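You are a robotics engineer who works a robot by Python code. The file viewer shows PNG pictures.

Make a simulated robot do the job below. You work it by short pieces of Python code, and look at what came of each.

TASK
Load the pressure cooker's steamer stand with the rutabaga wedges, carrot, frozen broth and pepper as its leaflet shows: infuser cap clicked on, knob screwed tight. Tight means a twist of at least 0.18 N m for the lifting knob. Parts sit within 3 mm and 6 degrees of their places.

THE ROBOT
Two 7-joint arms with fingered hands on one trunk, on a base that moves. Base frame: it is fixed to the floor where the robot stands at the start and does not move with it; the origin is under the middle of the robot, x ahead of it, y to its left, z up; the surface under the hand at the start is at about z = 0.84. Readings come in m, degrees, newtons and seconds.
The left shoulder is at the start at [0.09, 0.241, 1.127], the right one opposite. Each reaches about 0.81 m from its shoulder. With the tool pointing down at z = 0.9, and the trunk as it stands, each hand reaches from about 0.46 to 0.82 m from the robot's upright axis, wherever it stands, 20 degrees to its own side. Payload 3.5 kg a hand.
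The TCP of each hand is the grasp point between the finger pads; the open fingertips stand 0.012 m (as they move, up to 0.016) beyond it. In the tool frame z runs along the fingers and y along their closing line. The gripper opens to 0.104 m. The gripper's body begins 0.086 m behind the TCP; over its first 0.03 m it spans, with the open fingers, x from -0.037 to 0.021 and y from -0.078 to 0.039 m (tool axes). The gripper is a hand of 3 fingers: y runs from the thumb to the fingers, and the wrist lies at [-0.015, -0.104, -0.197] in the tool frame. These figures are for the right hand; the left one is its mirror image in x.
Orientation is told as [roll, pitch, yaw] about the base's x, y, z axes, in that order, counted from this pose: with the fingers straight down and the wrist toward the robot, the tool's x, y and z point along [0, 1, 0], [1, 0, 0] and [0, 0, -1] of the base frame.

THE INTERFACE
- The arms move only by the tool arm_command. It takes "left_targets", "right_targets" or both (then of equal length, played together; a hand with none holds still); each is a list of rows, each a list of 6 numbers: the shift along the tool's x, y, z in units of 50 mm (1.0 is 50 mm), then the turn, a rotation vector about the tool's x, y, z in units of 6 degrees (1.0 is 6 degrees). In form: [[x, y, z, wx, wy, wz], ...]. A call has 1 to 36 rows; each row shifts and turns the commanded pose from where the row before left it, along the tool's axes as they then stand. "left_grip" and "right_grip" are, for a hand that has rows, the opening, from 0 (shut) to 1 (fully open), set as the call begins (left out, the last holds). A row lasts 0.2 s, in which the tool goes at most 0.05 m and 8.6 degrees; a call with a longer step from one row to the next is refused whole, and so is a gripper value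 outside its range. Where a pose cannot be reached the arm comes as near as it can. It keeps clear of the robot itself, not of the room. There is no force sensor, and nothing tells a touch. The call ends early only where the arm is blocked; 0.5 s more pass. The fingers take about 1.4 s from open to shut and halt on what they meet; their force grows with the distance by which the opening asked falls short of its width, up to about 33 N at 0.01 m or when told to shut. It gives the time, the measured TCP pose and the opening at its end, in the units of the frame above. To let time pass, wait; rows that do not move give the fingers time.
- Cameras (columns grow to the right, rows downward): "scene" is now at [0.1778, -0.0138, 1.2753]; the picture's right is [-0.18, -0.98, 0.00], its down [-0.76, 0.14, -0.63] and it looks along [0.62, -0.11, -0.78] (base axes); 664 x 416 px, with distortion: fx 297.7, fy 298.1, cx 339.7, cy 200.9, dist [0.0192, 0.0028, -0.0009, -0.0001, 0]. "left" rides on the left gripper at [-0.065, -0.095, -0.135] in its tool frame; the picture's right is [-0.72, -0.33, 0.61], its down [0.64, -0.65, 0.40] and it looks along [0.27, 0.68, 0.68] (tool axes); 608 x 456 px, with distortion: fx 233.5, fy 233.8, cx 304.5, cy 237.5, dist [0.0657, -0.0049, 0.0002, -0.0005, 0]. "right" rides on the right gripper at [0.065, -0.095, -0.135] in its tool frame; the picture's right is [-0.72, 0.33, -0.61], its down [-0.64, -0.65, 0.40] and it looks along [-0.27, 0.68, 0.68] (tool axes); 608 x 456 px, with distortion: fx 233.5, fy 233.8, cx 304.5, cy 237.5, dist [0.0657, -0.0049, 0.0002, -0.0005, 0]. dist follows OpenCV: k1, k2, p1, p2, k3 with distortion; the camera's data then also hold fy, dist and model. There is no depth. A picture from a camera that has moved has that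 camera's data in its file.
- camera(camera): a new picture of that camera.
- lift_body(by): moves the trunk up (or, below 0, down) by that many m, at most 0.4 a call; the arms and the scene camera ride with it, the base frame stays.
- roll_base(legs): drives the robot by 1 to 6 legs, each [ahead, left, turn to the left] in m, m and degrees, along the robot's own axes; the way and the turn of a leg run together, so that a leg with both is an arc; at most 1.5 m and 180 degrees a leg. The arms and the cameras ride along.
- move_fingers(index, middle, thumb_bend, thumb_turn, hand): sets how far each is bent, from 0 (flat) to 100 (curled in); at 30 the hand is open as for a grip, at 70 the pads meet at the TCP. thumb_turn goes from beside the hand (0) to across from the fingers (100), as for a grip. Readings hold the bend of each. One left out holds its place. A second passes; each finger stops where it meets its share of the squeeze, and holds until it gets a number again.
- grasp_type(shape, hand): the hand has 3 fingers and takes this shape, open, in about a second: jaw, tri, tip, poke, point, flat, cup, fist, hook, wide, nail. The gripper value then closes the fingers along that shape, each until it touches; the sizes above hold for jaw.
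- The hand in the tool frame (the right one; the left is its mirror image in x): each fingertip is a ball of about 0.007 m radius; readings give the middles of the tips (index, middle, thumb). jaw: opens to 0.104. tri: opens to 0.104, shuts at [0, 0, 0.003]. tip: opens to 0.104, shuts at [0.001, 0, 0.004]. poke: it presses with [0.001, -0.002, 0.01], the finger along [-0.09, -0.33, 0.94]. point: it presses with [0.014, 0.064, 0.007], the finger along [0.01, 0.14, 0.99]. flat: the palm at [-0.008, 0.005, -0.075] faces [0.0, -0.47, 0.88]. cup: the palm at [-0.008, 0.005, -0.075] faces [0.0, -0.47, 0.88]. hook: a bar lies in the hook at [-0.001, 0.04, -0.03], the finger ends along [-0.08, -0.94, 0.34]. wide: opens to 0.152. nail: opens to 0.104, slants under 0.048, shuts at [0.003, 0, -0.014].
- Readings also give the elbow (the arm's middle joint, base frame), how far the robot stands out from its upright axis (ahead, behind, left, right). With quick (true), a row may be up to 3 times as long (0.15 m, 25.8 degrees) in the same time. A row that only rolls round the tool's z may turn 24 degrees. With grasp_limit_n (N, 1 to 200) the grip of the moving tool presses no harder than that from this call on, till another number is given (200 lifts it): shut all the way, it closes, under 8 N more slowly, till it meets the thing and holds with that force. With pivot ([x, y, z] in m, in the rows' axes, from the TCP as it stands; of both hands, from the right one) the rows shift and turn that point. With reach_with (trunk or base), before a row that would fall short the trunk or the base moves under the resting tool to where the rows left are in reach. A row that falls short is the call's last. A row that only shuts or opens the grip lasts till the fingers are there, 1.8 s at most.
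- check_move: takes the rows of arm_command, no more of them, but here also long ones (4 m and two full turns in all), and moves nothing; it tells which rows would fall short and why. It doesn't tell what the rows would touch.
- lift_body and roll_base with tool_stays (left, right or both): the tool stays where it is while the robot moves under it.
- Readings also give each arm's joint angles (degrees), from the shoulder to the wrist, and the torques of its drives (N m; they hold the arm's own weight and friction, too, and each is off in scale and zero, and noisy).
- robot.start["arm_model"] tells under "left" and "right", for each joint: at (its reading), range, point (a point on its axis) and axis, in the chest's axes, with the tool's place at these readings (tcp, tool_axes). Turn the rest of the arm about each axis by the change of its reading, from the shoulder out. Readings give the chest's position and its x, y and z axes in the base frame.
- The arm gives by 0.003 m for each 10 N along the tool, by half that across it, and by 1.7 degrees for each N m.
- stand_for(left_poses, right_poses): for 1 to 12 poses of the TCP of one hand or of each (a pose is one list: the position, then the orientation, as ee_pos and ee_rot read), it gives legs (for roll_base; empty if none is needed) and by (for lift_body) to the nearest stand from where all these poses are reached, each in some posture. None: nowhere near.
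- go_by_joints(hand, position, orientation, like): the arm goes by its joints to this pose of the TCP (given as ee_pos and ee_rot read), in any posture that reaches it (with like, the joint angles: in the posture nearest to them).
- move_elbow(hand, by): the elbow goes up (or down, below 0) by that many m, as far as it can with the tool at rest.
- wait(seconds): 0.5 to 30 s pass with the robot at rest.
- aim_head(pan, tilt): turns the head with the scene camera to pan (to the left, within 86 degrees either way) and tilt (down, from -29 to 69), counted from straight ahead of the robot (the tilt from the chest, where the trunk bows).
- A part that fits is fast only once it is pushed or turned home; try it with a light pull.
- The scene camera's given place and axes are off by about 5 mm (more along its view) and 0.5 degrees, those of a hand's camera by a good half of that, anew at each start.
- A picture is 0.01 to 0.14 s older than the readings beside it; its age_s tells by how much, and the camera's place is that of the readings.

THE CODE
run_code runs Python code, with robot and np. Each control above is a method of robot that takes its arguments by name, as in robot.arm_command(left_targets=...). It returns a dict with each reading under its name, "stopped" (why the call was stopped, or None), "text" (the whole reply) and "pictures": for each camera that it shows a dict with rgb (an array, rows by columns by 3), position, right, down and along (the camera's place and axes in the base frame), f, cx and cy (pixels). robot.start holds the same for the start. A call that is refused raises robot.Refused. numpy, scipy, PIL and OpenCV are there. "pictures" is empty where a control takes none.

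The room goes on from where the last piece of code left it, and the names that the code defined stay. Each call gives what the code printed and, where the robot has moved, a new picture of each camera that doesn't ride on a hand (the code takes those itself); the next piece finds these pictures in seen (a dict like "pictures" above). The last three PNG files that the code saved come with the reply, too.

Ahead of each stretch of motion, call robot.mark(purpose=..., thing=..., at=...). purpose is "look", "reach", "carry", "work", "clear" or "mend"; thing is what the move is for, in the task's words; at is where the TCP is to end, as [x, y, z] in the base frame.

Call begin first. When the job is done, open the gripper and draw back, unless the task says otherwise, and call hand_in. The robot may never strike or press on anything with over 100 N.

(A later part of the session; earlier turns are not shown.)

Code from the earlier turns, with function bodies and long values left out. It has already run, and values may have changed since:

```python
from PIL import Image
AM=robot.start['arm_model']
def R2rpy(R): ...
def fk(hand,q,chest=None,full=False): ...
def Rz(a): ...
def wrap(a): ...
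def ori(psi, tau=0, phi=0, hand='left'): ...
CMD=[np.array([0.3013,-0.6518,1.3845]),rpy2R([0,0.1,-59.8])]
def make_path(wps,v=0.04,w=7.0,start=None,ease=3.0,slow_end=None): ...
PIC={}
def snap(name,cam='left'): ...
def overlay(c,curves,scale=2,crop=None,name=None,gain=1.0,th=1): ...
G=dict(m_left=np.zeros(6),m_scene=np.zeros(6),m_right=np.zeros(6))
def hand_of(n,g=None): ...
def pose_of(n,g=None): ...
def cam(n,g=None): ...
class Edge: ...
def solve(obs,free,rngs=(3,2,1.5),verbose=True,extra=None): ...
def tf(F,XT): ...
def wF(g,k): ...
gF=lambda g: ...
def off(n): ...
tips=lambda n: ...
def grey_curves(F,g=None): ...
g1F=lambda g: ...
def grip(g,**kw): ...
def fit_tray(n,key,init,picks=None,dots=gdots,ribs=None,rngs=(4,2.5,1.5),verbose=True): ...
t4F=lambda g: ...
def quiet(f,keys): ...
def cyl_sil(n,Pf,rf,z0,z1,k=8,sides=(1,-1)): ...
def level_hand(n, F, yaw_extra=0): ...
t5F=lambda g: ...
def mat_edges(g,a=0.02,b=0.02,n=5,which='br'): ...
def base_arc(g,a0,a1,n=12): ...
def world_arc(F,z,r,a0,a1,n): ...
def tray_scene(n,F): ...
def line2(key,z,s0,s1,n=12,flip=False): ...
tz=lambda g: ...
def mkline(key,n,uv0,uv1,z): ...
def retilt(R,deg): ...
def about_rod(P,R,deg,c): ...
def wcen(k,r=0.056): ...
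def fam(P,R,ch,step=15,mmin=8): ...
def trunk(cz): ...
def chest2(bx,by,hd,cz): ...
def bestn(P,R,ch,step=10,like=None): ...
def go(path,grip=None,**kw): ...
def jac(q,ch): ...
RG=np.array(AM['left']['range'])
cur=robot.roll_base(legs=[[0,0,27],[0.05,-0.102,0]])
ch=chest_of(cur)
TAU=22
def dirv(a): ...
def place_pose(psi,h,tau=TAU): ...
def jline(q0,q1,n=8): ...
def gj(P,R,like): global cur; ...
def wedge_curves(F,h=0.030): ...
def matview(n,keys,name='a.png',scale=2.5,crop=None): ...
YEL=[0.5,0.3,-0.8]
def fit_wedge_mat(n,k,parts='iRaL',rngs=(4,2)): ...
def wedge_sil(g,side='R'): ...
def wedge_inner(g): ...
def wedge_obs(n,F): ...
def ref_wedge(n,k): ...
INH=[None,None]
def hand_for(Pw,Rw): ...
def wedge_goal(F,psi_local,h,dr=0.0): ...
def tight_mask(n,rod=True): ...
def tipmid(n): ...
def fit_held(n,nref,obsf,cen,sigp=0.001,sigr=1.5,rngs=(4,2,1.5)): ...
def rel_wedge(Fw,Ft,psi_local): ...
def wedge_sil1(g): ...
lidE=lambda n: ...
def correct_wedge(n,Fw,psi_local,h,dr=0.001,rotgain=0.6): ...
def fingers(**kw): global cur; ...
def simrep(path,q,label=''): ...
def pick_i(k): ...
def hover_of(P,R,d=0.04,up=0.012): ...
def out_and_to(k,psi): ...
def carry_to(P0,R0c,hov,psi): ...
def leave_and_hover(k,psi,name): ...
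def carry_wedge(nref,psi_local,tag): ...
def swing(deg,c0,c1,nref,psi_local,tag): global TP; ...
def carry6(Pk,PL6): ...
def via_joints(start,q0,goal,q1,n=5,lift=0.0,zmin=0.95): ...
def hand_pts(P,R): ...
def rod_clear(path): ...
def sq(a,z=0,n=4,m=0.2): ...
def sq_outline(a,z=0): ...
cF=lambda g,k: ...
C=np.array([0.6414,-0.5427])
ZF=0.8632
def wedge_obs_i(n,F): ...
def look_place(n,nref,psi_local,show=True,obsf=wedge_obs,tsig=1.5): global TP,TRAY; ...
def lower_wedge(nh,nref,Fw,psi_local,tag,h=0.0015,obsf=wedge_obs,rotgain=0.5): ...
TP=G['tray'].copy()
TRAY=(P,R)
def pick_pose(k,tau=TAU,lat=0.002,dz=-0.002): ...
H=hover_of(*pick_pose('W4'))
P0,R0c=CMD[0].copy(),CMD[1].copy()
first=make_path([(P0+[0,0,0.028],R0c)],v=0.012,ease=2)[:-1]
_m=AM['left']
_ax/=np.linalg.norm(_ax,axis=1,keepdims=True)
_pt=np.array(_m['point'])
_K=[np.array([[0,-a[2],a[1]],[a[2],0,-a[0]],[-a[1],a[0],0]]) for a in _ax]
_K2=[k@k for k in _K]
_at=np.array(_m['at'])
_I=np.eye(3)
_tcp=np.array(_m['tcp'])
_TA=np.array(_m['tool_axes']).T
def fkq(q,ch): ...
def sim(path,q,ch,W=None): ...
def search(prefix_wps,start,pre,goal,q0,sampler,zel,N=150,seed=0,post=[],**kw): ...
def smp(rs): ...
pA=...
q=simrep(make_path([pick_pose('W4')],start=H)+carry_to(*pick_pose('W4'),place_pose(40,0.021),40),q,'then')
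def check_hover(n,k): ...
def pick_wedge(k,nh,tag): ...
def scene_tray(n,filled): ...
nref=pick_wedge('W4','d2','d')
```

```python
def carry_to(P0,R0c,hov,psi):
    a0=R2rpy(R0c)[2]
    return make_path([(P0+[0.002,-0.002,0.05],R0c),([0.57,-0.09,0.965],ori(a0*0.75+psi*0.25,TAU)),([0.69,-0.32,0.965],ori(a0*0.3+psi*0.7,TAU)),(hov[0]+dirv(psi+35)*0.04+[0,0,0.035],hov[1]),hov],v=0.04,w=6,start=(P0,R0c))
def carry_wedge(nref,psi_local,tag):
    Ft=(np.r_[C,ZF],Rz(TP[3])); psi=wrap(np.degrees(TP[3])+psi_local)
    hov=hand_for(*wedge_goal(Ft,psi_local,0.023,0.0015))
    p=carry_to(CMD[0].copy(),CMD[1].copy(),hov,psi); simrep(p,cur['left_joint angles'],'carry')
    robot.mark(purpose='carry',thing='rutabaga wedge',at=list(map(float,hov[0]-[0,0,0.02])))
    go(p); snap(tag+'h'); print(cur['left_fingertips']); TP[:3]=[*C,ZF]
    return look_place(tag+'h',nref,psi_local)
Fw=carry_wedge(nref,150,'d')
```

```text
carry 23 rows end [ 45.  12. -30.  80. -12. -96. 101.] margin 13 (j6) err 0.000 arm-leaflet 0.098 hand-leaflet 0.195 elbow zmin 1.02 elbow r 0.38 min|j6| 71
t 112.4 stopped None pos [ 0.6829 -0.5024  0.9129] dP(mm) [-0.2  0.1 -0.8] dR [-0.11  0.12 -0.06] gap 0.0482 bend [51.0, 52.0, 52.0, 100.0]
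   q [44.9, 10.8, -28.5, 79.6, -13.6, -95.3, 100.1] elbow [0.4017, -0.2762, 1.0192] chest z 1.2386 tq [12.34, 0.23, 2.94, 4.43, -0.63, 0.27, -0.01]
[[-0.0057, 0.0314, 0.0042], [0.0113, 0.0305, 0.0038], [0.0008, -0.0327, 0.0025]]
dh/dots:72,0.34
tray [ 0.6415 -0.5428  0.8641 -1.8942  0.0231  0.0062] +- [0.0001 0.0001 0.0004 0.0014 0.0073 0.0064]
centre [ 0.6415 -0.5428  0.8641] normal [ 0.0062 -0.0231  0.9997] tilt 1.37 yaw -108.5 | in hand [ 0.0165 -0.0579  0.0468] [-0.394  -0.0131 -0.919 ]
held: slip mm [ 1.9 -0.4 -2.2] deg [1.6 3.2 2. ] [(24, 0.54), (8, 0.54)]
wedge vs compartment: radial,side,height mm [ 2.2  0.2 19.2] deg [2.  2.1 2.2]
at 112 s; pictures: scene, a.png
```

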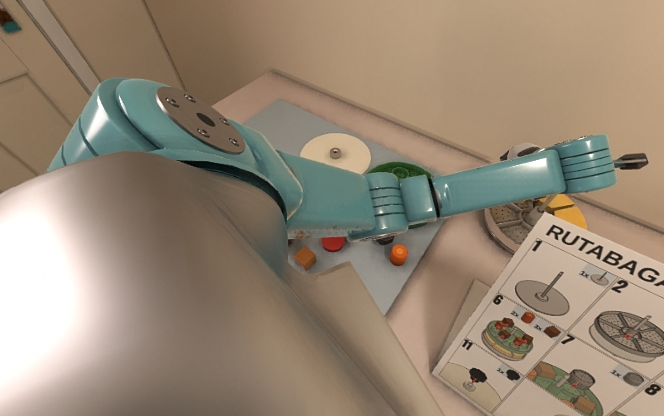

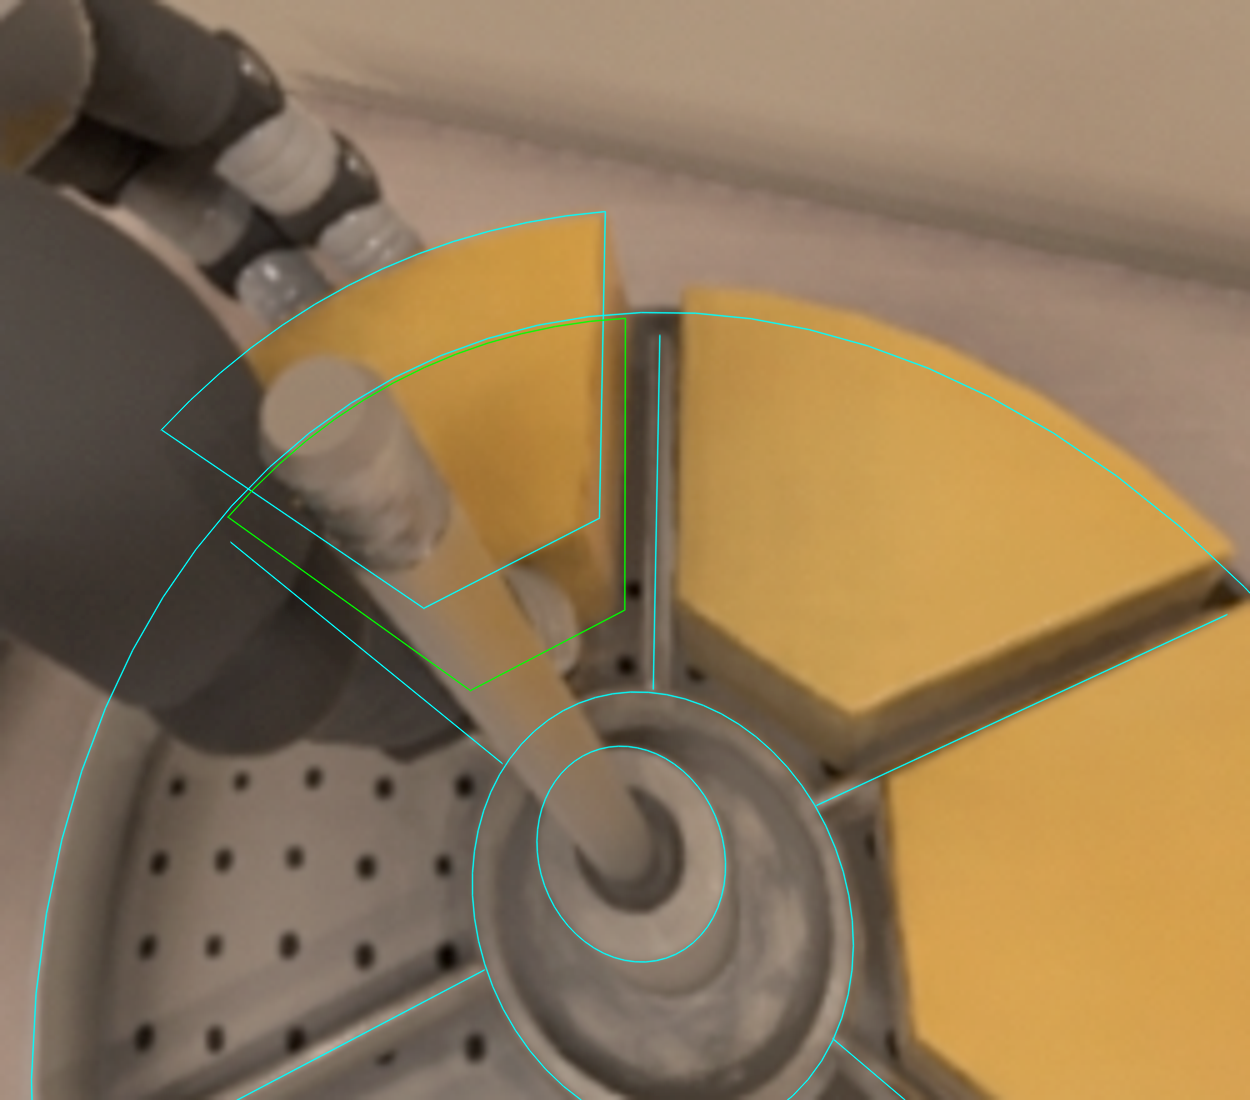

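```python
Fw=fit_held('dh',nref,wedge_obs,np.array([0.056,0,-0.006]),sigp=0.0007,sigr=1.0,rngs=(2,1.5,1.2)); rel_wedge(Fw,TRAY,150)
Ph,Rh=hand_of('dh')
a=overlay(cam('dh'),wedge_curves(Fw)+[(wedge_curves((Ph+Rh@INH[0],Rh@INH[1]))[0],1)],7,(270,230,380,350),gain=1.2)
b=overlay(cam('dg'),wedge_curves(wF(G,'W4')),7,(270,230,380,350),gain=1.2)
Image.fromarray(np.hstack([a,b])).save('a.png')
```

```text
held: slip mm [ 0.7  0.7 -1.6] deg [-0.3  1.4 -0.2] [(24, 0.25), (4, 0.22)]
wedge vs compartment: radial,side,height mm [ 2.1  0.8 19.7] deg [-0.6  2.1 -0. ]
at 112 s; pictures: a.png
```

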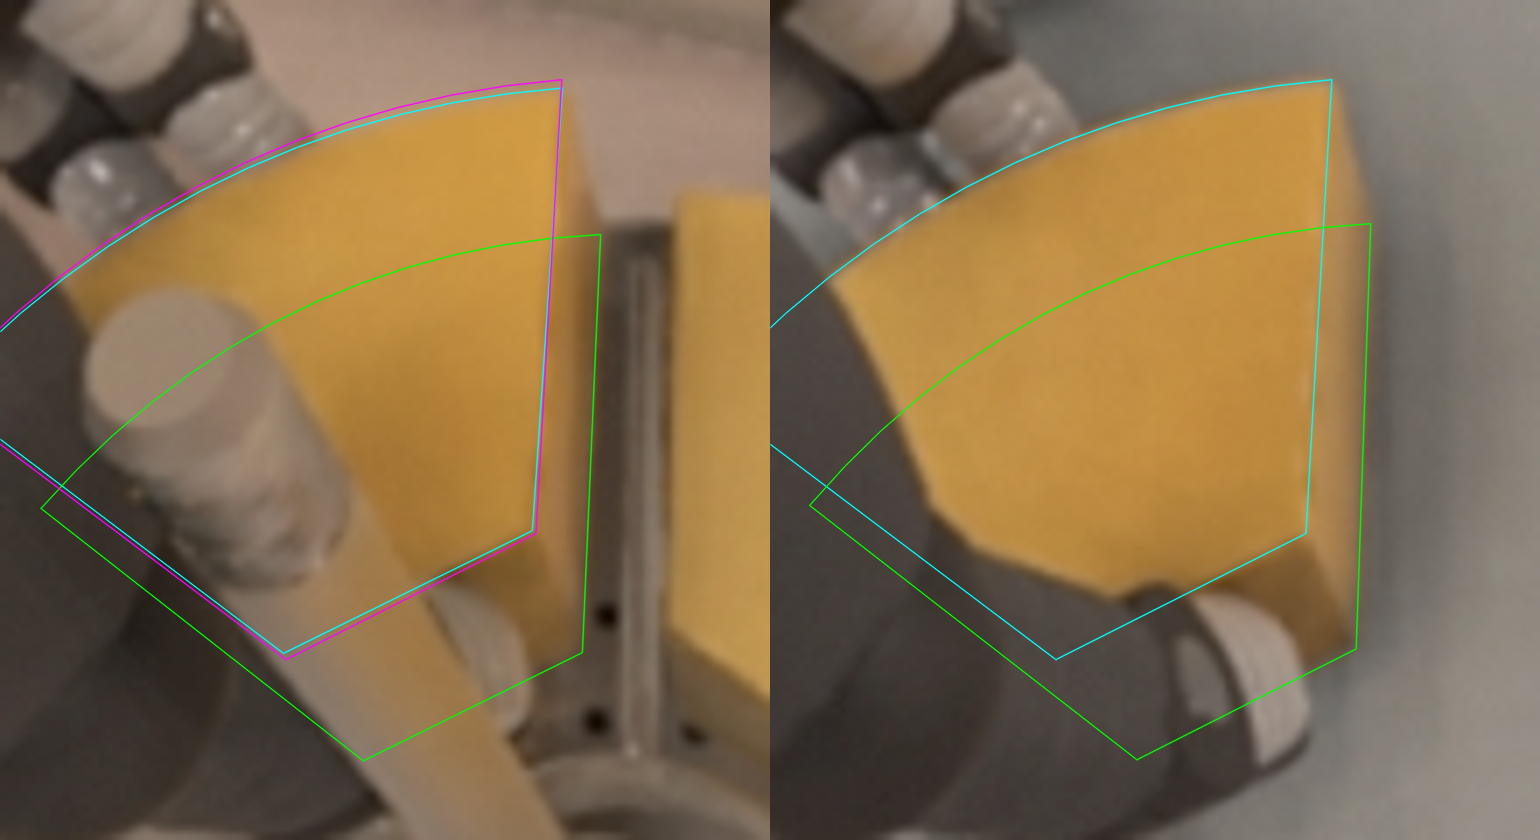

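```python
import inspect
Fw=lower_wedge('dh',nref,Fw,150,'d')
print(off('dd')[0], TRAY[0])
```

```text
correction mm [ -0.6  -1.4 -18.2]
t 113.8 stopped None pos [ 0.682  -0.5038  0.8954] dP(mm) [-0.5  0.1 -0.1] dR [-0.05  0.34  0.06] gap 0.0482 bend [51.0, 52.0, 52.0, 100.0]
   q [44.1, 10.2, -29.4, 77.0, -14.9, -93.1, 101.2] elbow [0.3981, -0.2818, 1.0205] chest z 1.2386 tq [12.89, 0.16, 3.26, 4.25, -0.66, 0.26, 0.04]
[[-0.0057, 0.0314, 0.0042], [0.0113, 0.0305, 0.0038], [0.0008, -0.0327, 0.0025]]
dd/dots:66,0.34
tray [ 0.6411 -0.5428  0.862  -1.8993  0.0336  0.0032] +- [0.0001 0.0001 0.0004 0.0019 0.0065 0.0072]
centre [ 0.6411 -0.5428  0.862 ] normal [ 0.0032 -0.0336  0.9994] tilt 1.93 yaw -108.8 | in hand [ 0.0101 -0.0577  0.0309] [-0.3896 -0.0061 -0.921 ]
held: slip mm [ 0.6  1.  -1.9] deg [0.8 2.2 1.7] [(18, 0.63), (8, 0.23)]
wedge vs compartment: radial,side,height mm [1.7 1.6 2.7] deg [1.1 1.5 2.1]
[-0.0003 -0.0005  0.0003] [ 0.6411 -0.5428  0.862 ]
at 114 s; pictures: scene, a.png
```

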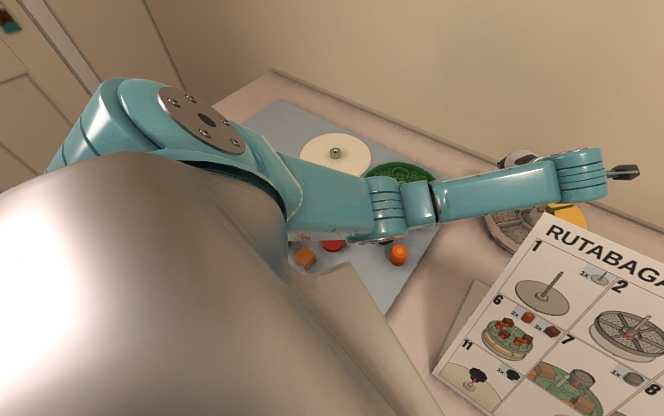

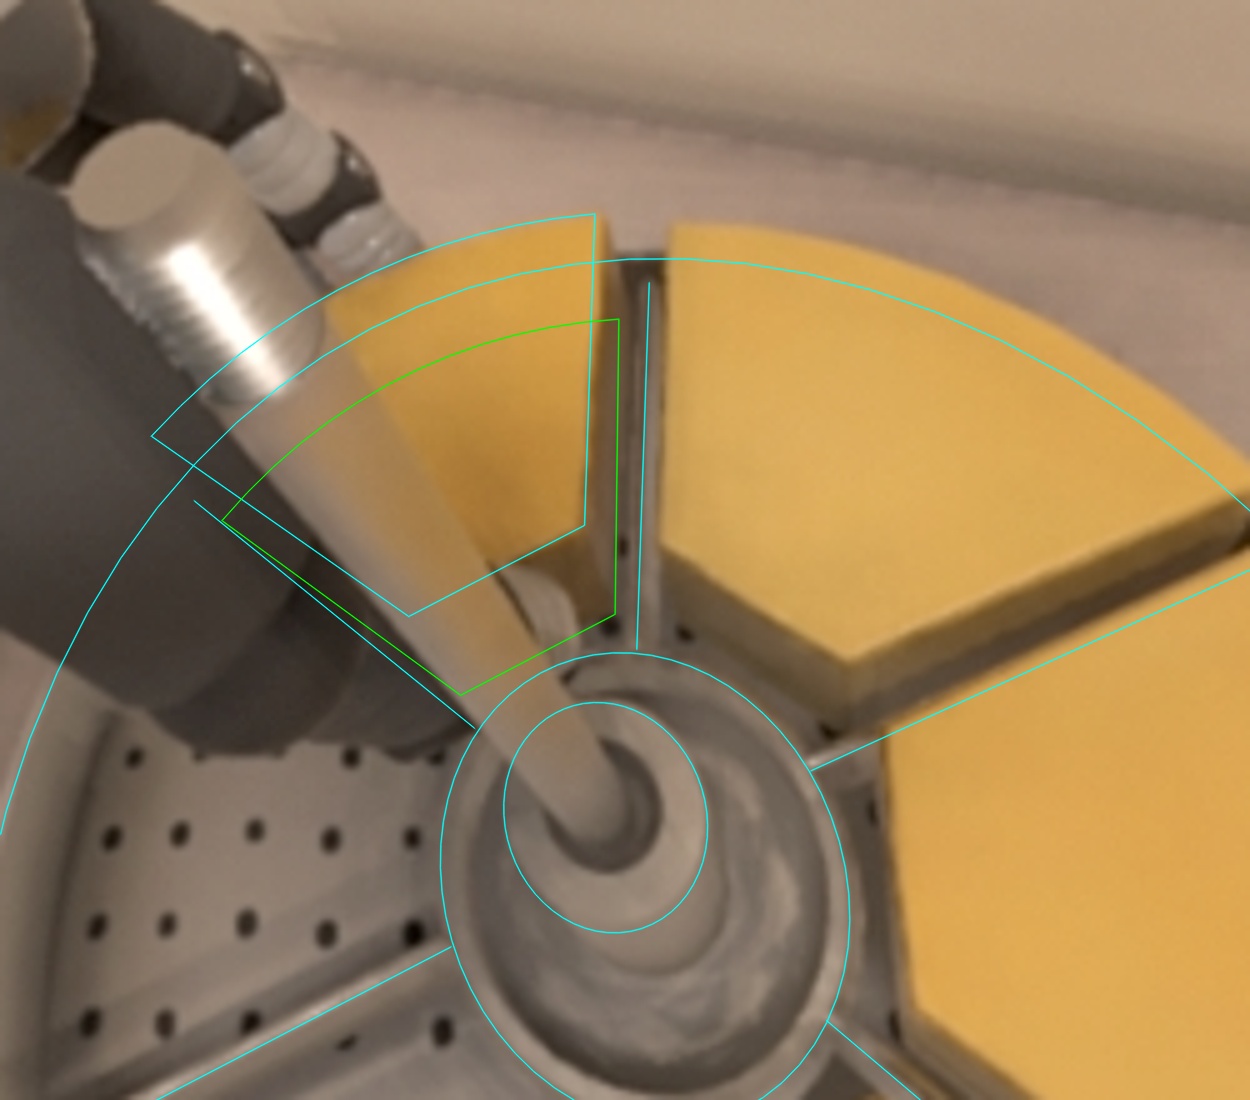

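```python
c0=np.r_[C,ZF]+off('dd')[0]; c1=np.r_[C,ZF]+np.array([-0.0002,-0.0003,0])
Fw=swing(-61.5,c0,c1,nref,150,'d')
print(off('ds')[0])
```

```text
swing 13 rows end [ 50.  23. -33.  69.  33. -57.  41.] margin 22 (j6) err 0.000 arm-leaflet 0.101 hand-leaflet 0.198 elbow zmin 1.02 elbow r 0.37 min|j6| 56
t 116.7 stopped None pos [ 0.6941 -0.5599  0.8949] dP(mm) [-1.4  0.7 -0.6] dR [-0.04  0.21 -0.14] gap 0.0486 bend [52.0, 52.0, 52.0, 100.0]
   q [49.8, 22.8, -32.9, 68.7, 32.5, -56.6, 41.0] elbow [0.4411, -0.2307, 1.0503] chest z 1.239 tq [13.67, 1.62, 4.8, 3.97, 0.16, 0.85, 0.01]
[[-0.0057, 0.0314, 0.0042], [0.0113, 0.0305, 0.0038], [0.0008, -0.0327, 0.0025]]
ds/dots:62,0.39
tray [ 0.6419 -0.5429  0.8625 -2.9627  0.0124 -0.0303] +- [0.0001 0.0001 0.0004 0.0019 0.0074 0.0077]
centre [ 0.6419 -0.5429  0.8625] normal [-0.0303 -0.0124  0.9995] tilt 1.88 yaw -169.8 | in hand [ 0.0101 -0.0565  0.0306] [-0.3887 -0.0066 -0.9213]
held: slip mm [ 1.3 -0.7 -2.5] deg [1.  0.2 0.4] [(21, 0.55), (8, 0.18)]
wedge vs compartment: radial,side,height mm [ 1.  -0.2  1.7] deg [-0.1  0.9  0.3]
[ 0.0004 -0.0003 -0.0002]
at 117 s; pictures: scene, a.png
```

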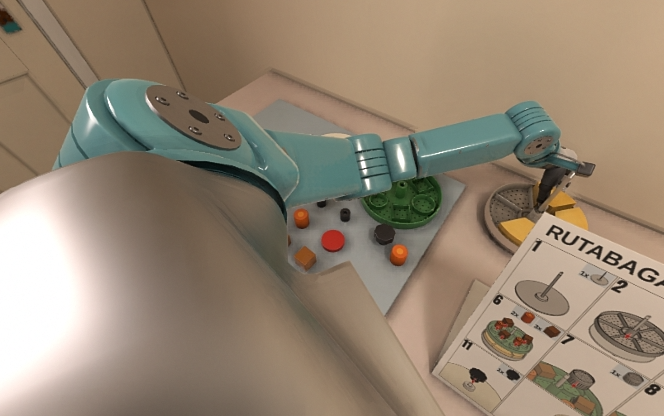

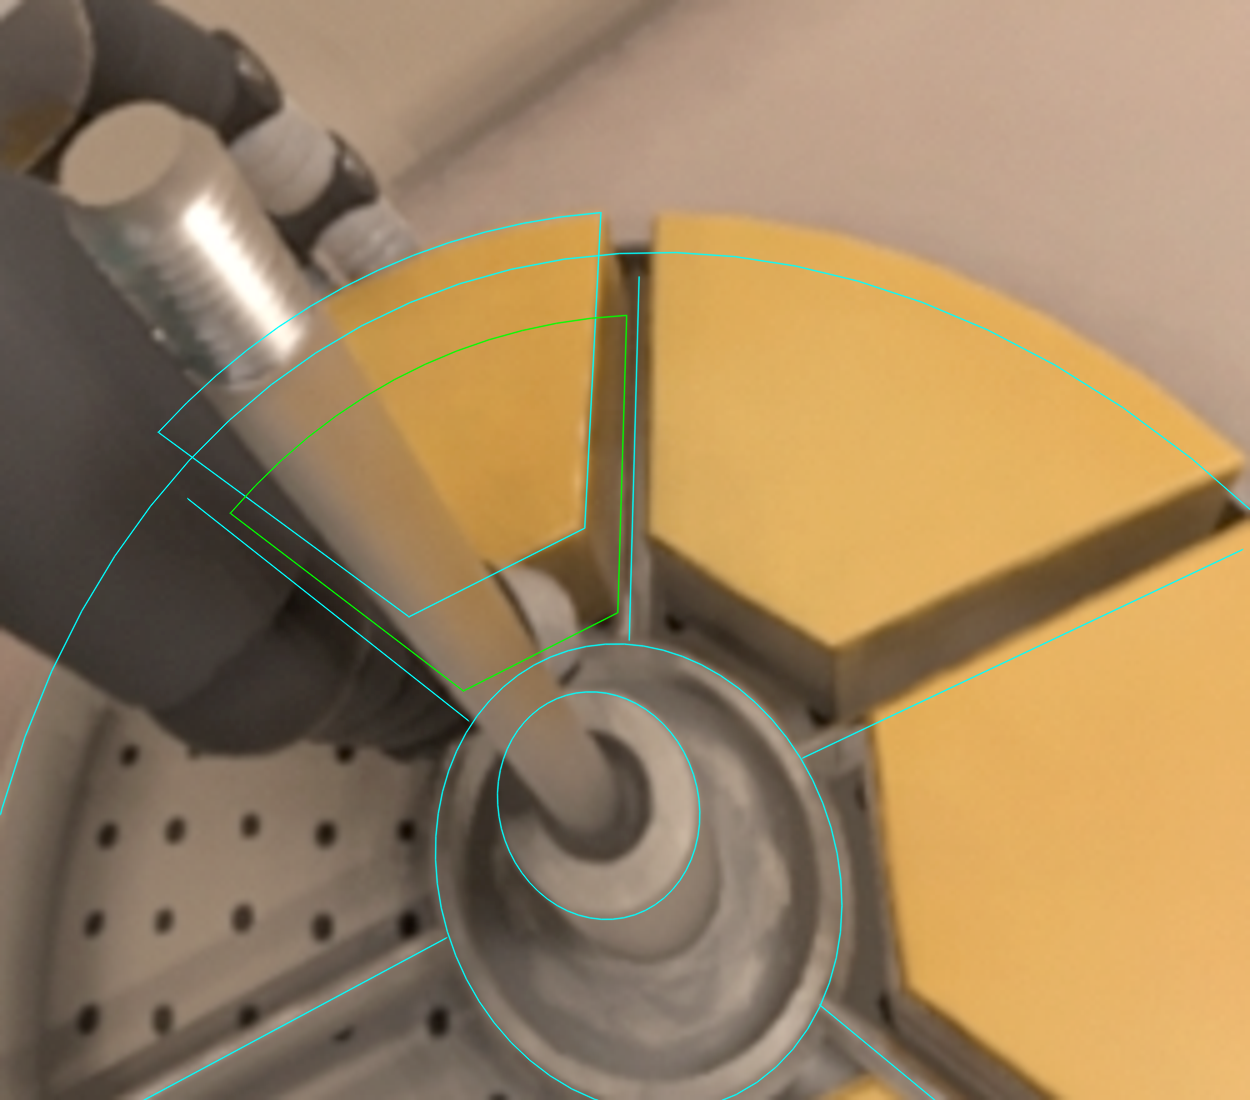

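```python
pA,H=out_and_to('W3',-20)
qe=simrep(pA,cur['left_joint angles'],'toW3'); print(fk('left',qe,ch,True)[2][3])
assert fk('left',qe,ch,True)[2][3][2]<1.12
robot.mark(purpose='clear',thing='rutabaga wedge',at=list(map(float,CMD[0]+[0,0,0.03])))
fingers(index=43,middle=43); snap('dr')
overlay(cam('dr'),grey_curves(TRAY)+tips('dr'),5,(230,200,480,420),'b.png',gain=1.2)
robot.mark(purpose='reach',thing='rutabaga wedge',at=list(map(float,pick_pose('W3')[0])))
go(pA); snap('e0'); snap('e0s','scene'); tight_mask('e0',rod=False)
check_hover('e0','W3'); matview('e0',['W3','W1'])
```

```text
toW3 27 rows end [-52.  41.  85.  54. 103. -91. -59.] margin 14 (j1) err 0.000 arm-leaflet 0.173 hand-leaflet 0.190 elbow zmin 1.05 elbow r 0.43 min|j6| 52
[0.1795 0.0794 1.1235]
Traceback (most recent call last):
  File "code83", line 3, in <module>
    assert fk('left',qe,ch,True)[2][3][2]<1.12
           ^^^^^^^^^^^^^^^^^^^^^^^^^^^^^^^^^^^
AssertionError
at 117 s; pictures: none, as the robot has not moved
```

```python
for k in ['ap','bp','cp','dp']:
    if k in PIC: print(k,PIC[k]['state']['left_joint angles'],PIC[k]['state']['left_elbow'] if 'left_elbow' in PIC[k]['state'] else '', np.round(PIC[k]['cmd'][0],3),np.round(R2rpy(PIC[k]['cmd'][1])))
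Pp,Rp=pick_pose('W3'); print(Pp,R2rpy(Rp)); fam(Pp,Rp,ch,15,5)
p2=pA+make_path([(Pp,Rp)],v=0.02,start=H); qe=simrep(p2,cur['left_joint angles'],'pick'); print(fk('left',qe,ch,True)[2][3])
hov=hand_for(*wedge_goal((np.r_[C,ZF],Rz(TP[3])),210,0.023,0.0015))
p3=carry_to(Pp,Rp,hov,40.2); q3=simrep(p3,qe,'carry'); print(fk('left',q3,ch,True)[2][3])
```

```text
bp [-38.3, 3.3, 77.7, 115.6, 82.4, -81.9, -27.8] [0.0558, -0.0471, 1.019] [ 0.382 -0.007  0.88 ] [-22.  -0.  -9.]
cp [22.3, 61.0, -40.0, 119.7, 98.7, -101.4, -147.4] [0.3985, -0.0192, 1.0879] [ 0.349 -0.285  0.875] [ 28.  -0. 141.]
dp [-43.3, 14.1, 80.3, 96.1, 89.0, -76.8, -32.2] [0.0825, -0.0007, 1.0474] [0.399 0.088 0.879] [-22.   0.  -2.]
[0.4105 0.1818 0.8794] [-22.       0.     -15.8519]
  D 0.543
    9 [ 117.  137. -117.   54.  129.  -75.  -68.] [0.17 0.09 1.15]
    9 [ 117.  137. -117.   54.  -51.   75.  112.] [0.17 0.09 1.15]
    12 [ 109.  134. -126.   54.  144.  -70.  -73.] [0.18 0.1  1.18]
    12 [ 109.  134. -126.   54.  -36.   70.  107.] [0.18 0.1  1.18]
    13 [ 102.  130. -133.   54.  -21.   66.  100.] [0.19 0.1  1.2 ]
    5 [  94.  125. -141.   54.   -4.   65.   93.] [0.21 0.1  1.22]
    7 [ -22.   39.  105.   54.   61. -108.  -65.] [0.23 0.04 1.05]
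    7 [ -22.   39.  105.   54. -119.  108.  115.] [0.23 0.04 1.05]
    5 [ 158.  141.  -75.   54.   61. -108.  -65.] [0.23 0.04 1.05]
    5 [ 158.  141.  -75.   54. -119.  108.  115.] [0.23 0.04 1.05]
    13 [ -30.   38.   96.   54.   75. -101.  -62.] [0.21 0.05 1.06]
    13 [ -30.   38.   96.   54. -105.  101.  118.] [0.21 0.05 1.06]
    20 [-39.  38.  88.  54.  88. -94. -61.] [0.19 0.06 1.08]
    20 [-39.  38.  88.  54. -92.  94. 119.] [0.19 0.06 1.08]
    19 [-47.  38.  79.  54. 101. -87. -62.] [0.18 0.07 1.1 ]
    19 [-47.  38.  79.  54. -79.  87. 118.] [0.18 0.07 1.1 ]
    5 [ 133.  142. -101.   54.  101.  -87.  -62.] [0.18 0.07 1.1 ]
    5 [ 133.  142. -101.   54.  -79.   87.  118.] [0.18 0.07 1.1 ]
    10 [-55.  40.  71.  54. 115. -81. -64.] [0.17 0.08 1.12]
    10 [-55.  40.  71.  54. -65.  81. 116.] [0.17 0.08 1.12]
    6 [ 125.  140. -109.   54.  115.  -81.  -64.] [0.17 0.08 1.12]
    6 [ 125.  140. -109.   54.  -65.   81.  116.] [0.17 0.08 1.12]
pick 33 rows end [-47.  38.  79.  54. 101. -87. -62.] margin 14 (j1) err 0.000 arm-leaflet 0.173 hand-leaflet 0.190 elbow zmin 1.05 elbow r 0.43 min|j6| 52
[0.1759 0.0679 1.0991]
carry 24 rows end [ 49.  18. -39.  80.  -3. -96. 107.] margin 13 (j1) err 0.000 arm-leaflet 0.104 hand-leaflet 0.194 elbow zmin 1.04 elbow r 0.41 min|j6| 61
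[ 0.4265 -0.2574  1.038 ]
at 117 s; pictures: none, as the robot has not moved
```

```python
robot.mark(purpose='clear',thing='rutabaga wedge',at=list(map(float,CMD[0]+[0,0,0.03])))
fingers(index=43,middle=43); snap('dr')
overlay(cam('dr'),grey_curves(TRAY)+tips('dr'),5,(230,200,480,420),'b.png',gain=1.2)
robot.mark(purpose='reach',thing='rutabaga wedge',at=list(map(float,pick_pose('W3')[0])))
go(pA); snap('e0'); snap('e0s','scene'); tight_mask('e0',rod=False)
check_hover('e0','W3'); matview('e0',['W3','W1'])
```

```text
t 117.7 stopped None pos [ 0.6941 -0.5597  0.8954] dP(mm) [-1.4  0.9 -0.1] dR [0.02 0.09 0.06] gap 0.0618 bend [43.0, 43.0, 49.0, 100.0]
   q [49.8, 22.8, -32.9, 68.8, 32.5, -56.7, 41.1] elbow [0.4382, -0.2326, 1.0507] chest z 1.239 tq [12.53, 1.83, 4.17, 3.5, 0.05, 0.64, 0.03]
[[-0.0061, 0.0429, 0.0042], [0.0109, 0.0422, 0.0036], [0.0001, -0.0341, 0.0032]]
t 123.5 stopped None pos [0.4138 0.195  0.9288] dP(mm) [-0.7 -1.2  0.3] dR [-0.08 -0.29 -0.35] gap 0.0614 bend [43.0, 43.0, 49.0, 100.0]
   q [-49.6, 41.1, 86.7, 54.1, 100.0, -92.9, -58.4] elbow [0.1806, 0.0791, 1.115] chest z 1.2385 tq [-7.03, 6.63, 4.89, 2.24, 0.65, 0.08, 0.05]
W3 shift mm [0.3 1. ] 50 0.4
at 124 s; pictures: scene, b.png, a.png
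```

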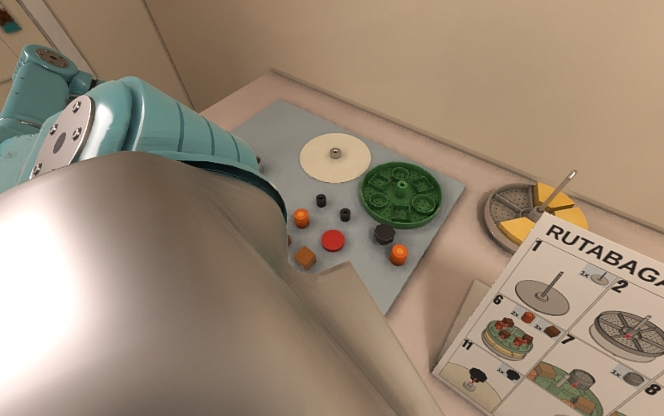

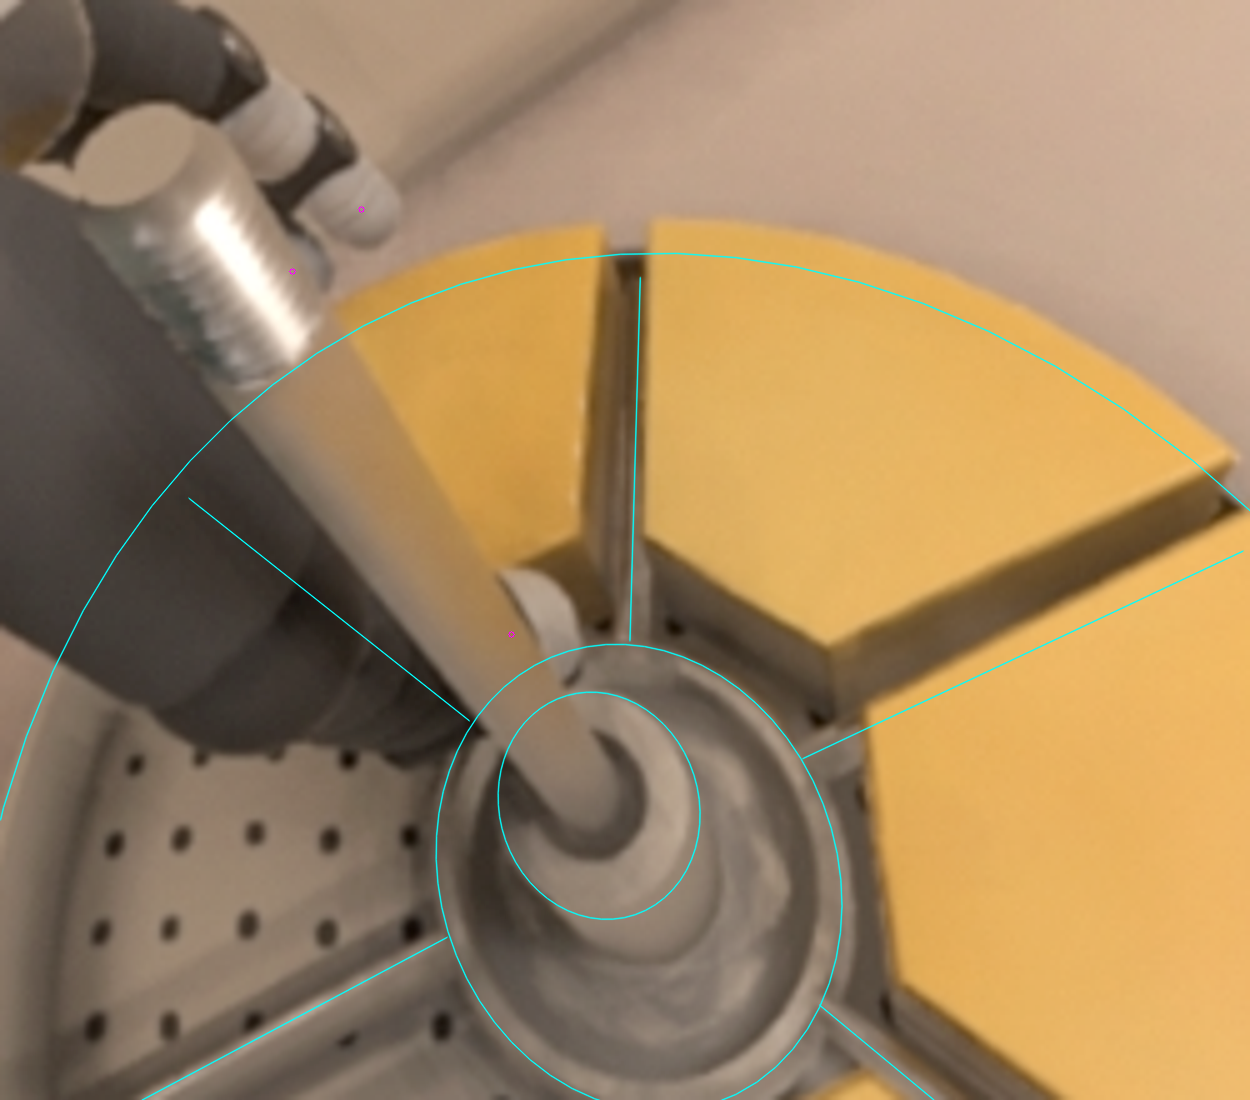

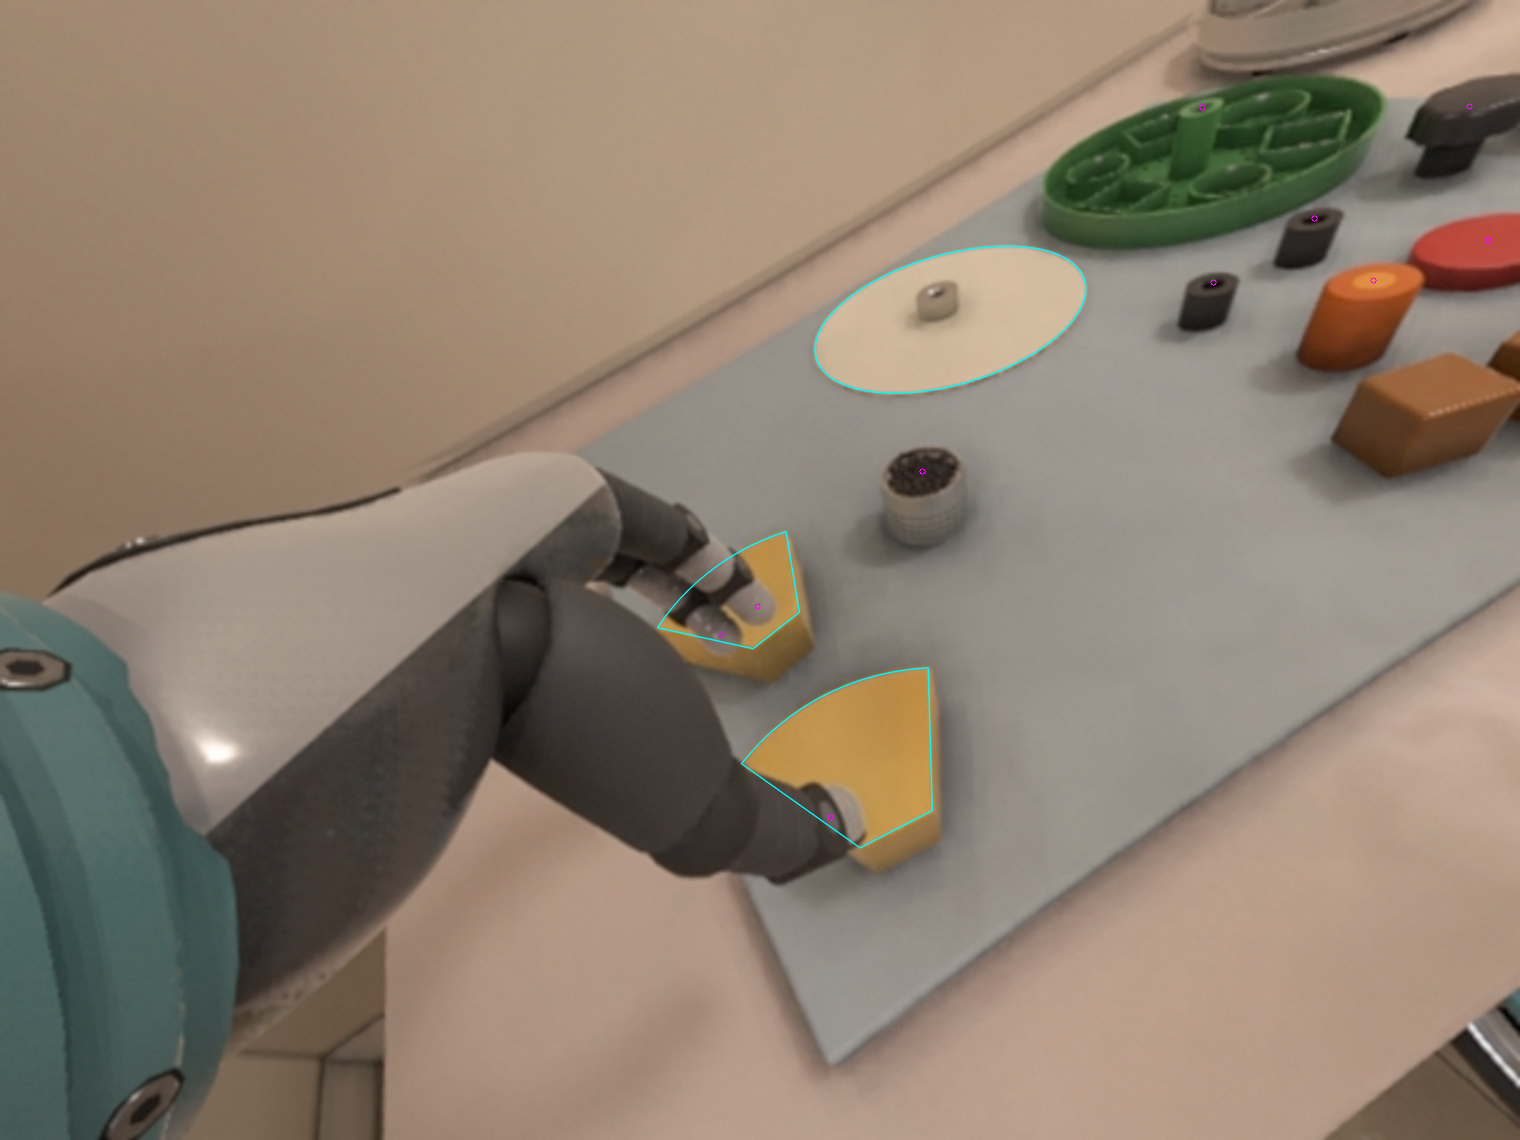

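```python
nref=pick_wedge('W3','e0','e')
Fw=carry_wedge(nref,210,'e')
```

```text
t 125.1 stopped None pos [0.4119 0.1839 0.8806] dP(mm) [1.2 0.9 1.3] dR [ 0.03  0.22 -0.33] gap 0.0717 bend [42.0, 42.0, 42.0, 99.0]
   q [-44.7, 38.1, 81.5, 54.4, 97.2, -88.8, -60.4] elbow [0.1803, 0.067, 1.0949] chest z 1.2385 tq [-6.78, 7.0, 5.44, 2.29, 0.75, -0.03, 0.05]
grasp offset mm [-0.6 -1.5 -0.9] n 28 rms 0.15
t 126.4 stopped None pos [0.4115 0.184  0.8808] dP(mm) [0.8 1.  1.5] dR [ 0.05  0.31 -0.33] gap 0.0515 bend [51.0, 51.0, 49.0, 100.0]
   q [-44.8, 38.0, 81.6, 54.5, 97.2, -88.8, -60.3] elbow [0.1803, 0.067, 1.0949] chest z 1.2385 tq [-6.0, 7.63, 5.01, 1.97, 0.78, -0.06, 0.01]
[[-0.0058, 0.0324, 0.0037], [0.0111, 0.0327, 0.0049], [-0.0005, -0.0353, 0.0031]]
eg/sil:28,0.19 eg/in:8,0.22
W3 [ 0.3551  0.1953 -0.2706] +- [0.0001 0.0002 0.0032]
in hand: centre [-0.0034 -0.0011  0.0004]
carry 24 rows end [ 47.  15. -34.  81.  -7. -96. 104.] margin 14 (j6) err 0.000 arm-leaflet 0.102 hand-leaflet 0.194 elbow zmin 1.03 elbow r 0.40 min|j6| 66
t 131.6 stopped None pos [ 0.6828 -0.5026  0.9166] dP(mm) [-1.1 -0.2  1.7] dR [-0.   -0.12 -0.1 ] gap 0.0482 bend [52.0, 52.0, 51.0, 100.0]
   q [47.1, 15.4, -34.6, 80.8, -6.5, -95.9, 103.9] elbow [0.4172, -0.263, 1.0321] chest z 1.24 tq [12.64, 0.33, 3.98, 4.05, -0.68, 0.41, 0.05]
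[[-0.0069, 0.0309, 0.0042], [0.0113, 0.0316, 0.0043], [0.0001, -0.0338, 0.0028]]
eh/dots:54,0.33
tray [ 0.6423 -0.543   0.8617 -2.9487  0.0003 -0.0047] +- [0.0001 0.0001 0.0005 0.0018 0.0085 0.0077]
centre [ 0.6423 -0.543   0.8617] normal [-0.0047 -0.0003  1.    ] tilt 0.27 yaw -168.9 | in hand [ 0.0164 -0.0575  0.0524] [-0.3734 -0.013  -0.9276]
held: slip mm [ 0.8  1.2 -3.1] deg [-0.7  0.8 -0.3] [(27, 0.31), (6, 1.14)]
wedge vs compartment: radial,side,height mm [ 2.1  0.8 22.1] deg [ 0.1  1.2 -1.2]
at 132 s; pictures: scene, a.png
```

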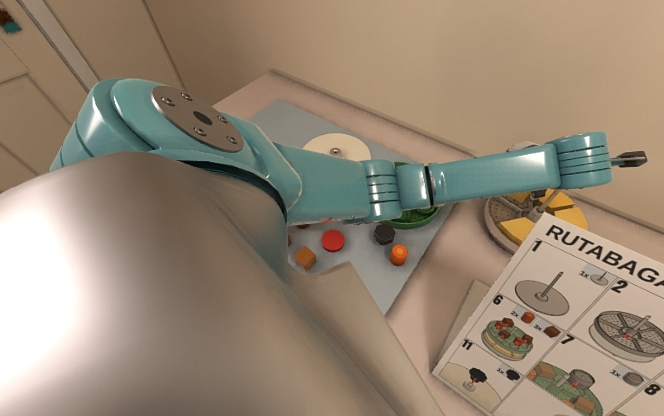

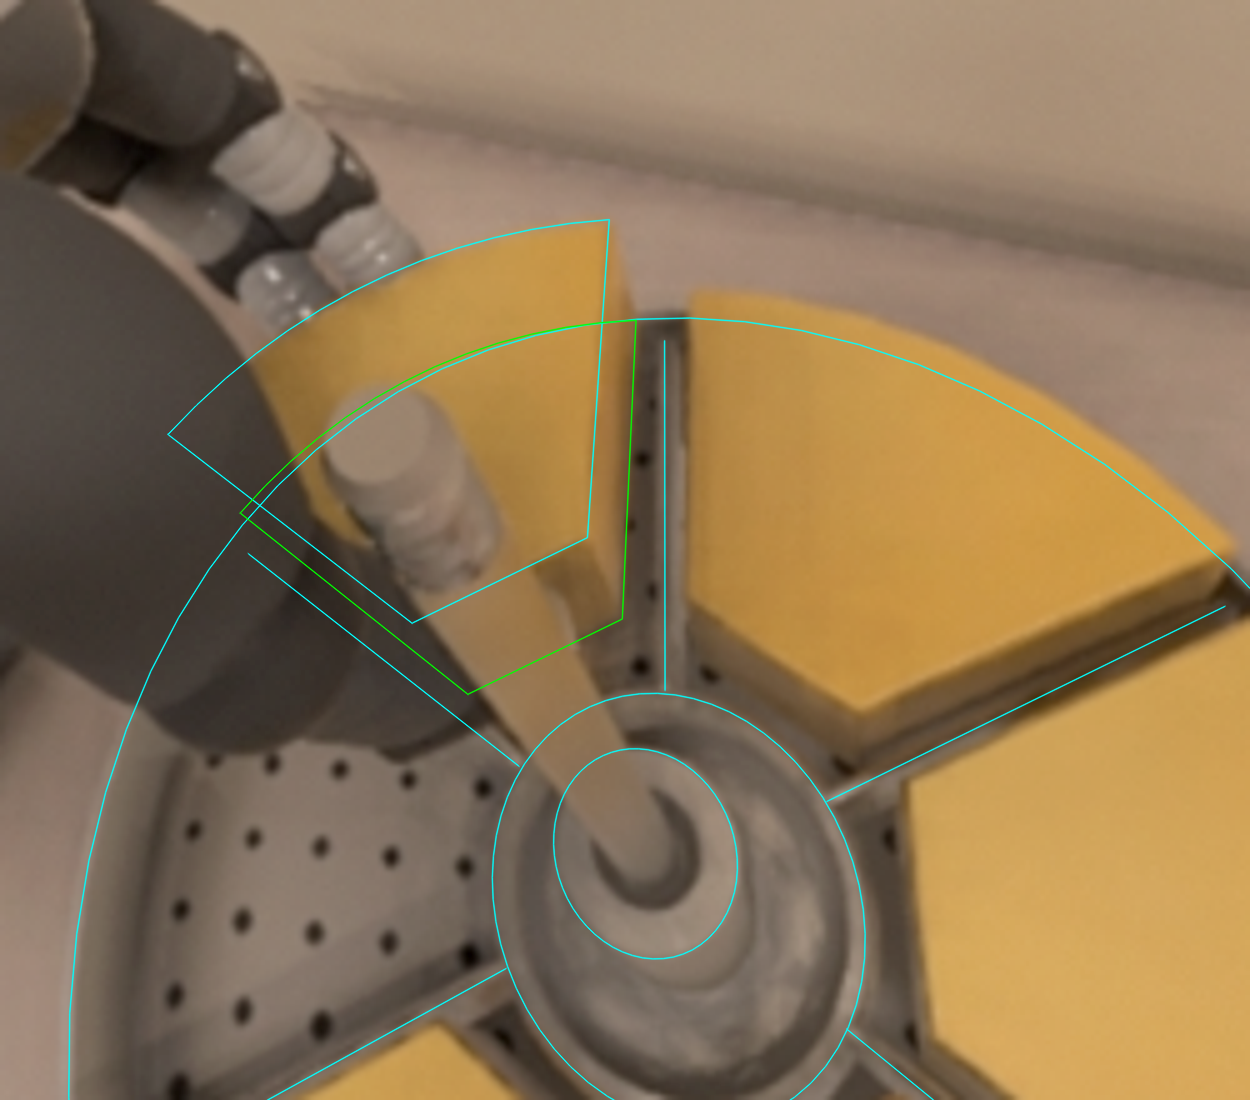

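```python
Fw=lower_wedge('eh',nref,Fw,210,'e',h=0.001)
print(off('ed')[0], TRAY[0])
```

```text
correction mm [ -0.5  -1.5 -21.1]
t 133.1 stopped None pos [ 0.6841 -0.5022  0.8949] dP(mm) [0.6 1.7 1. ] dR [-0.17 -0.16 -0.22] gap 0.0482 bend [52.0, 52.0, 51.0, 100.0]
   q [45.9, 14.5, -35.3, 77.7, -8.2, -92.7, 105.8] elbow [0.4114, -0.2628, 1.0267] chest z 1.24 tq [11.62, 0.05, 3.48, 3.49, -0.6, 0.25, 0.06]
[[-0.0069, 0.0309, 0.0042], [0.0113, 0.0316, 0.0043], [0.0001, -0.0338, 0.0028]]
ed/dots:50,0.45
tray [ 0.6425 -0.5425  0.8601 -2.9445  0.0244  0.0042] +- [0.0001 0.0001 0.0006 0.002  0.0092 0.0106]
centre [ 0.6425 -0.5425  0.8601] normal [ 0.0042 -0.0244  0.9997] tilt 1.42 yaw -168.7 | in hand [ 0.0106 -0.0571  0.0328] [-0.3987 -0.0132 -0.917 ]
held: slip mm [ 0.3  1.5 -2.6] deg [1.6 2.1 1.9] [(13, 0.57), (7, 0.21)]
wedge vs compartment: radial,side,height mm [1.4 0.8 2.3] deg [1.1 0.7 1.1]
[-0.0005 -0.0007 -0.0006] [ 0.6425 -0.5425  0.8601]
at 133 s; pictures: scene, a.png
```

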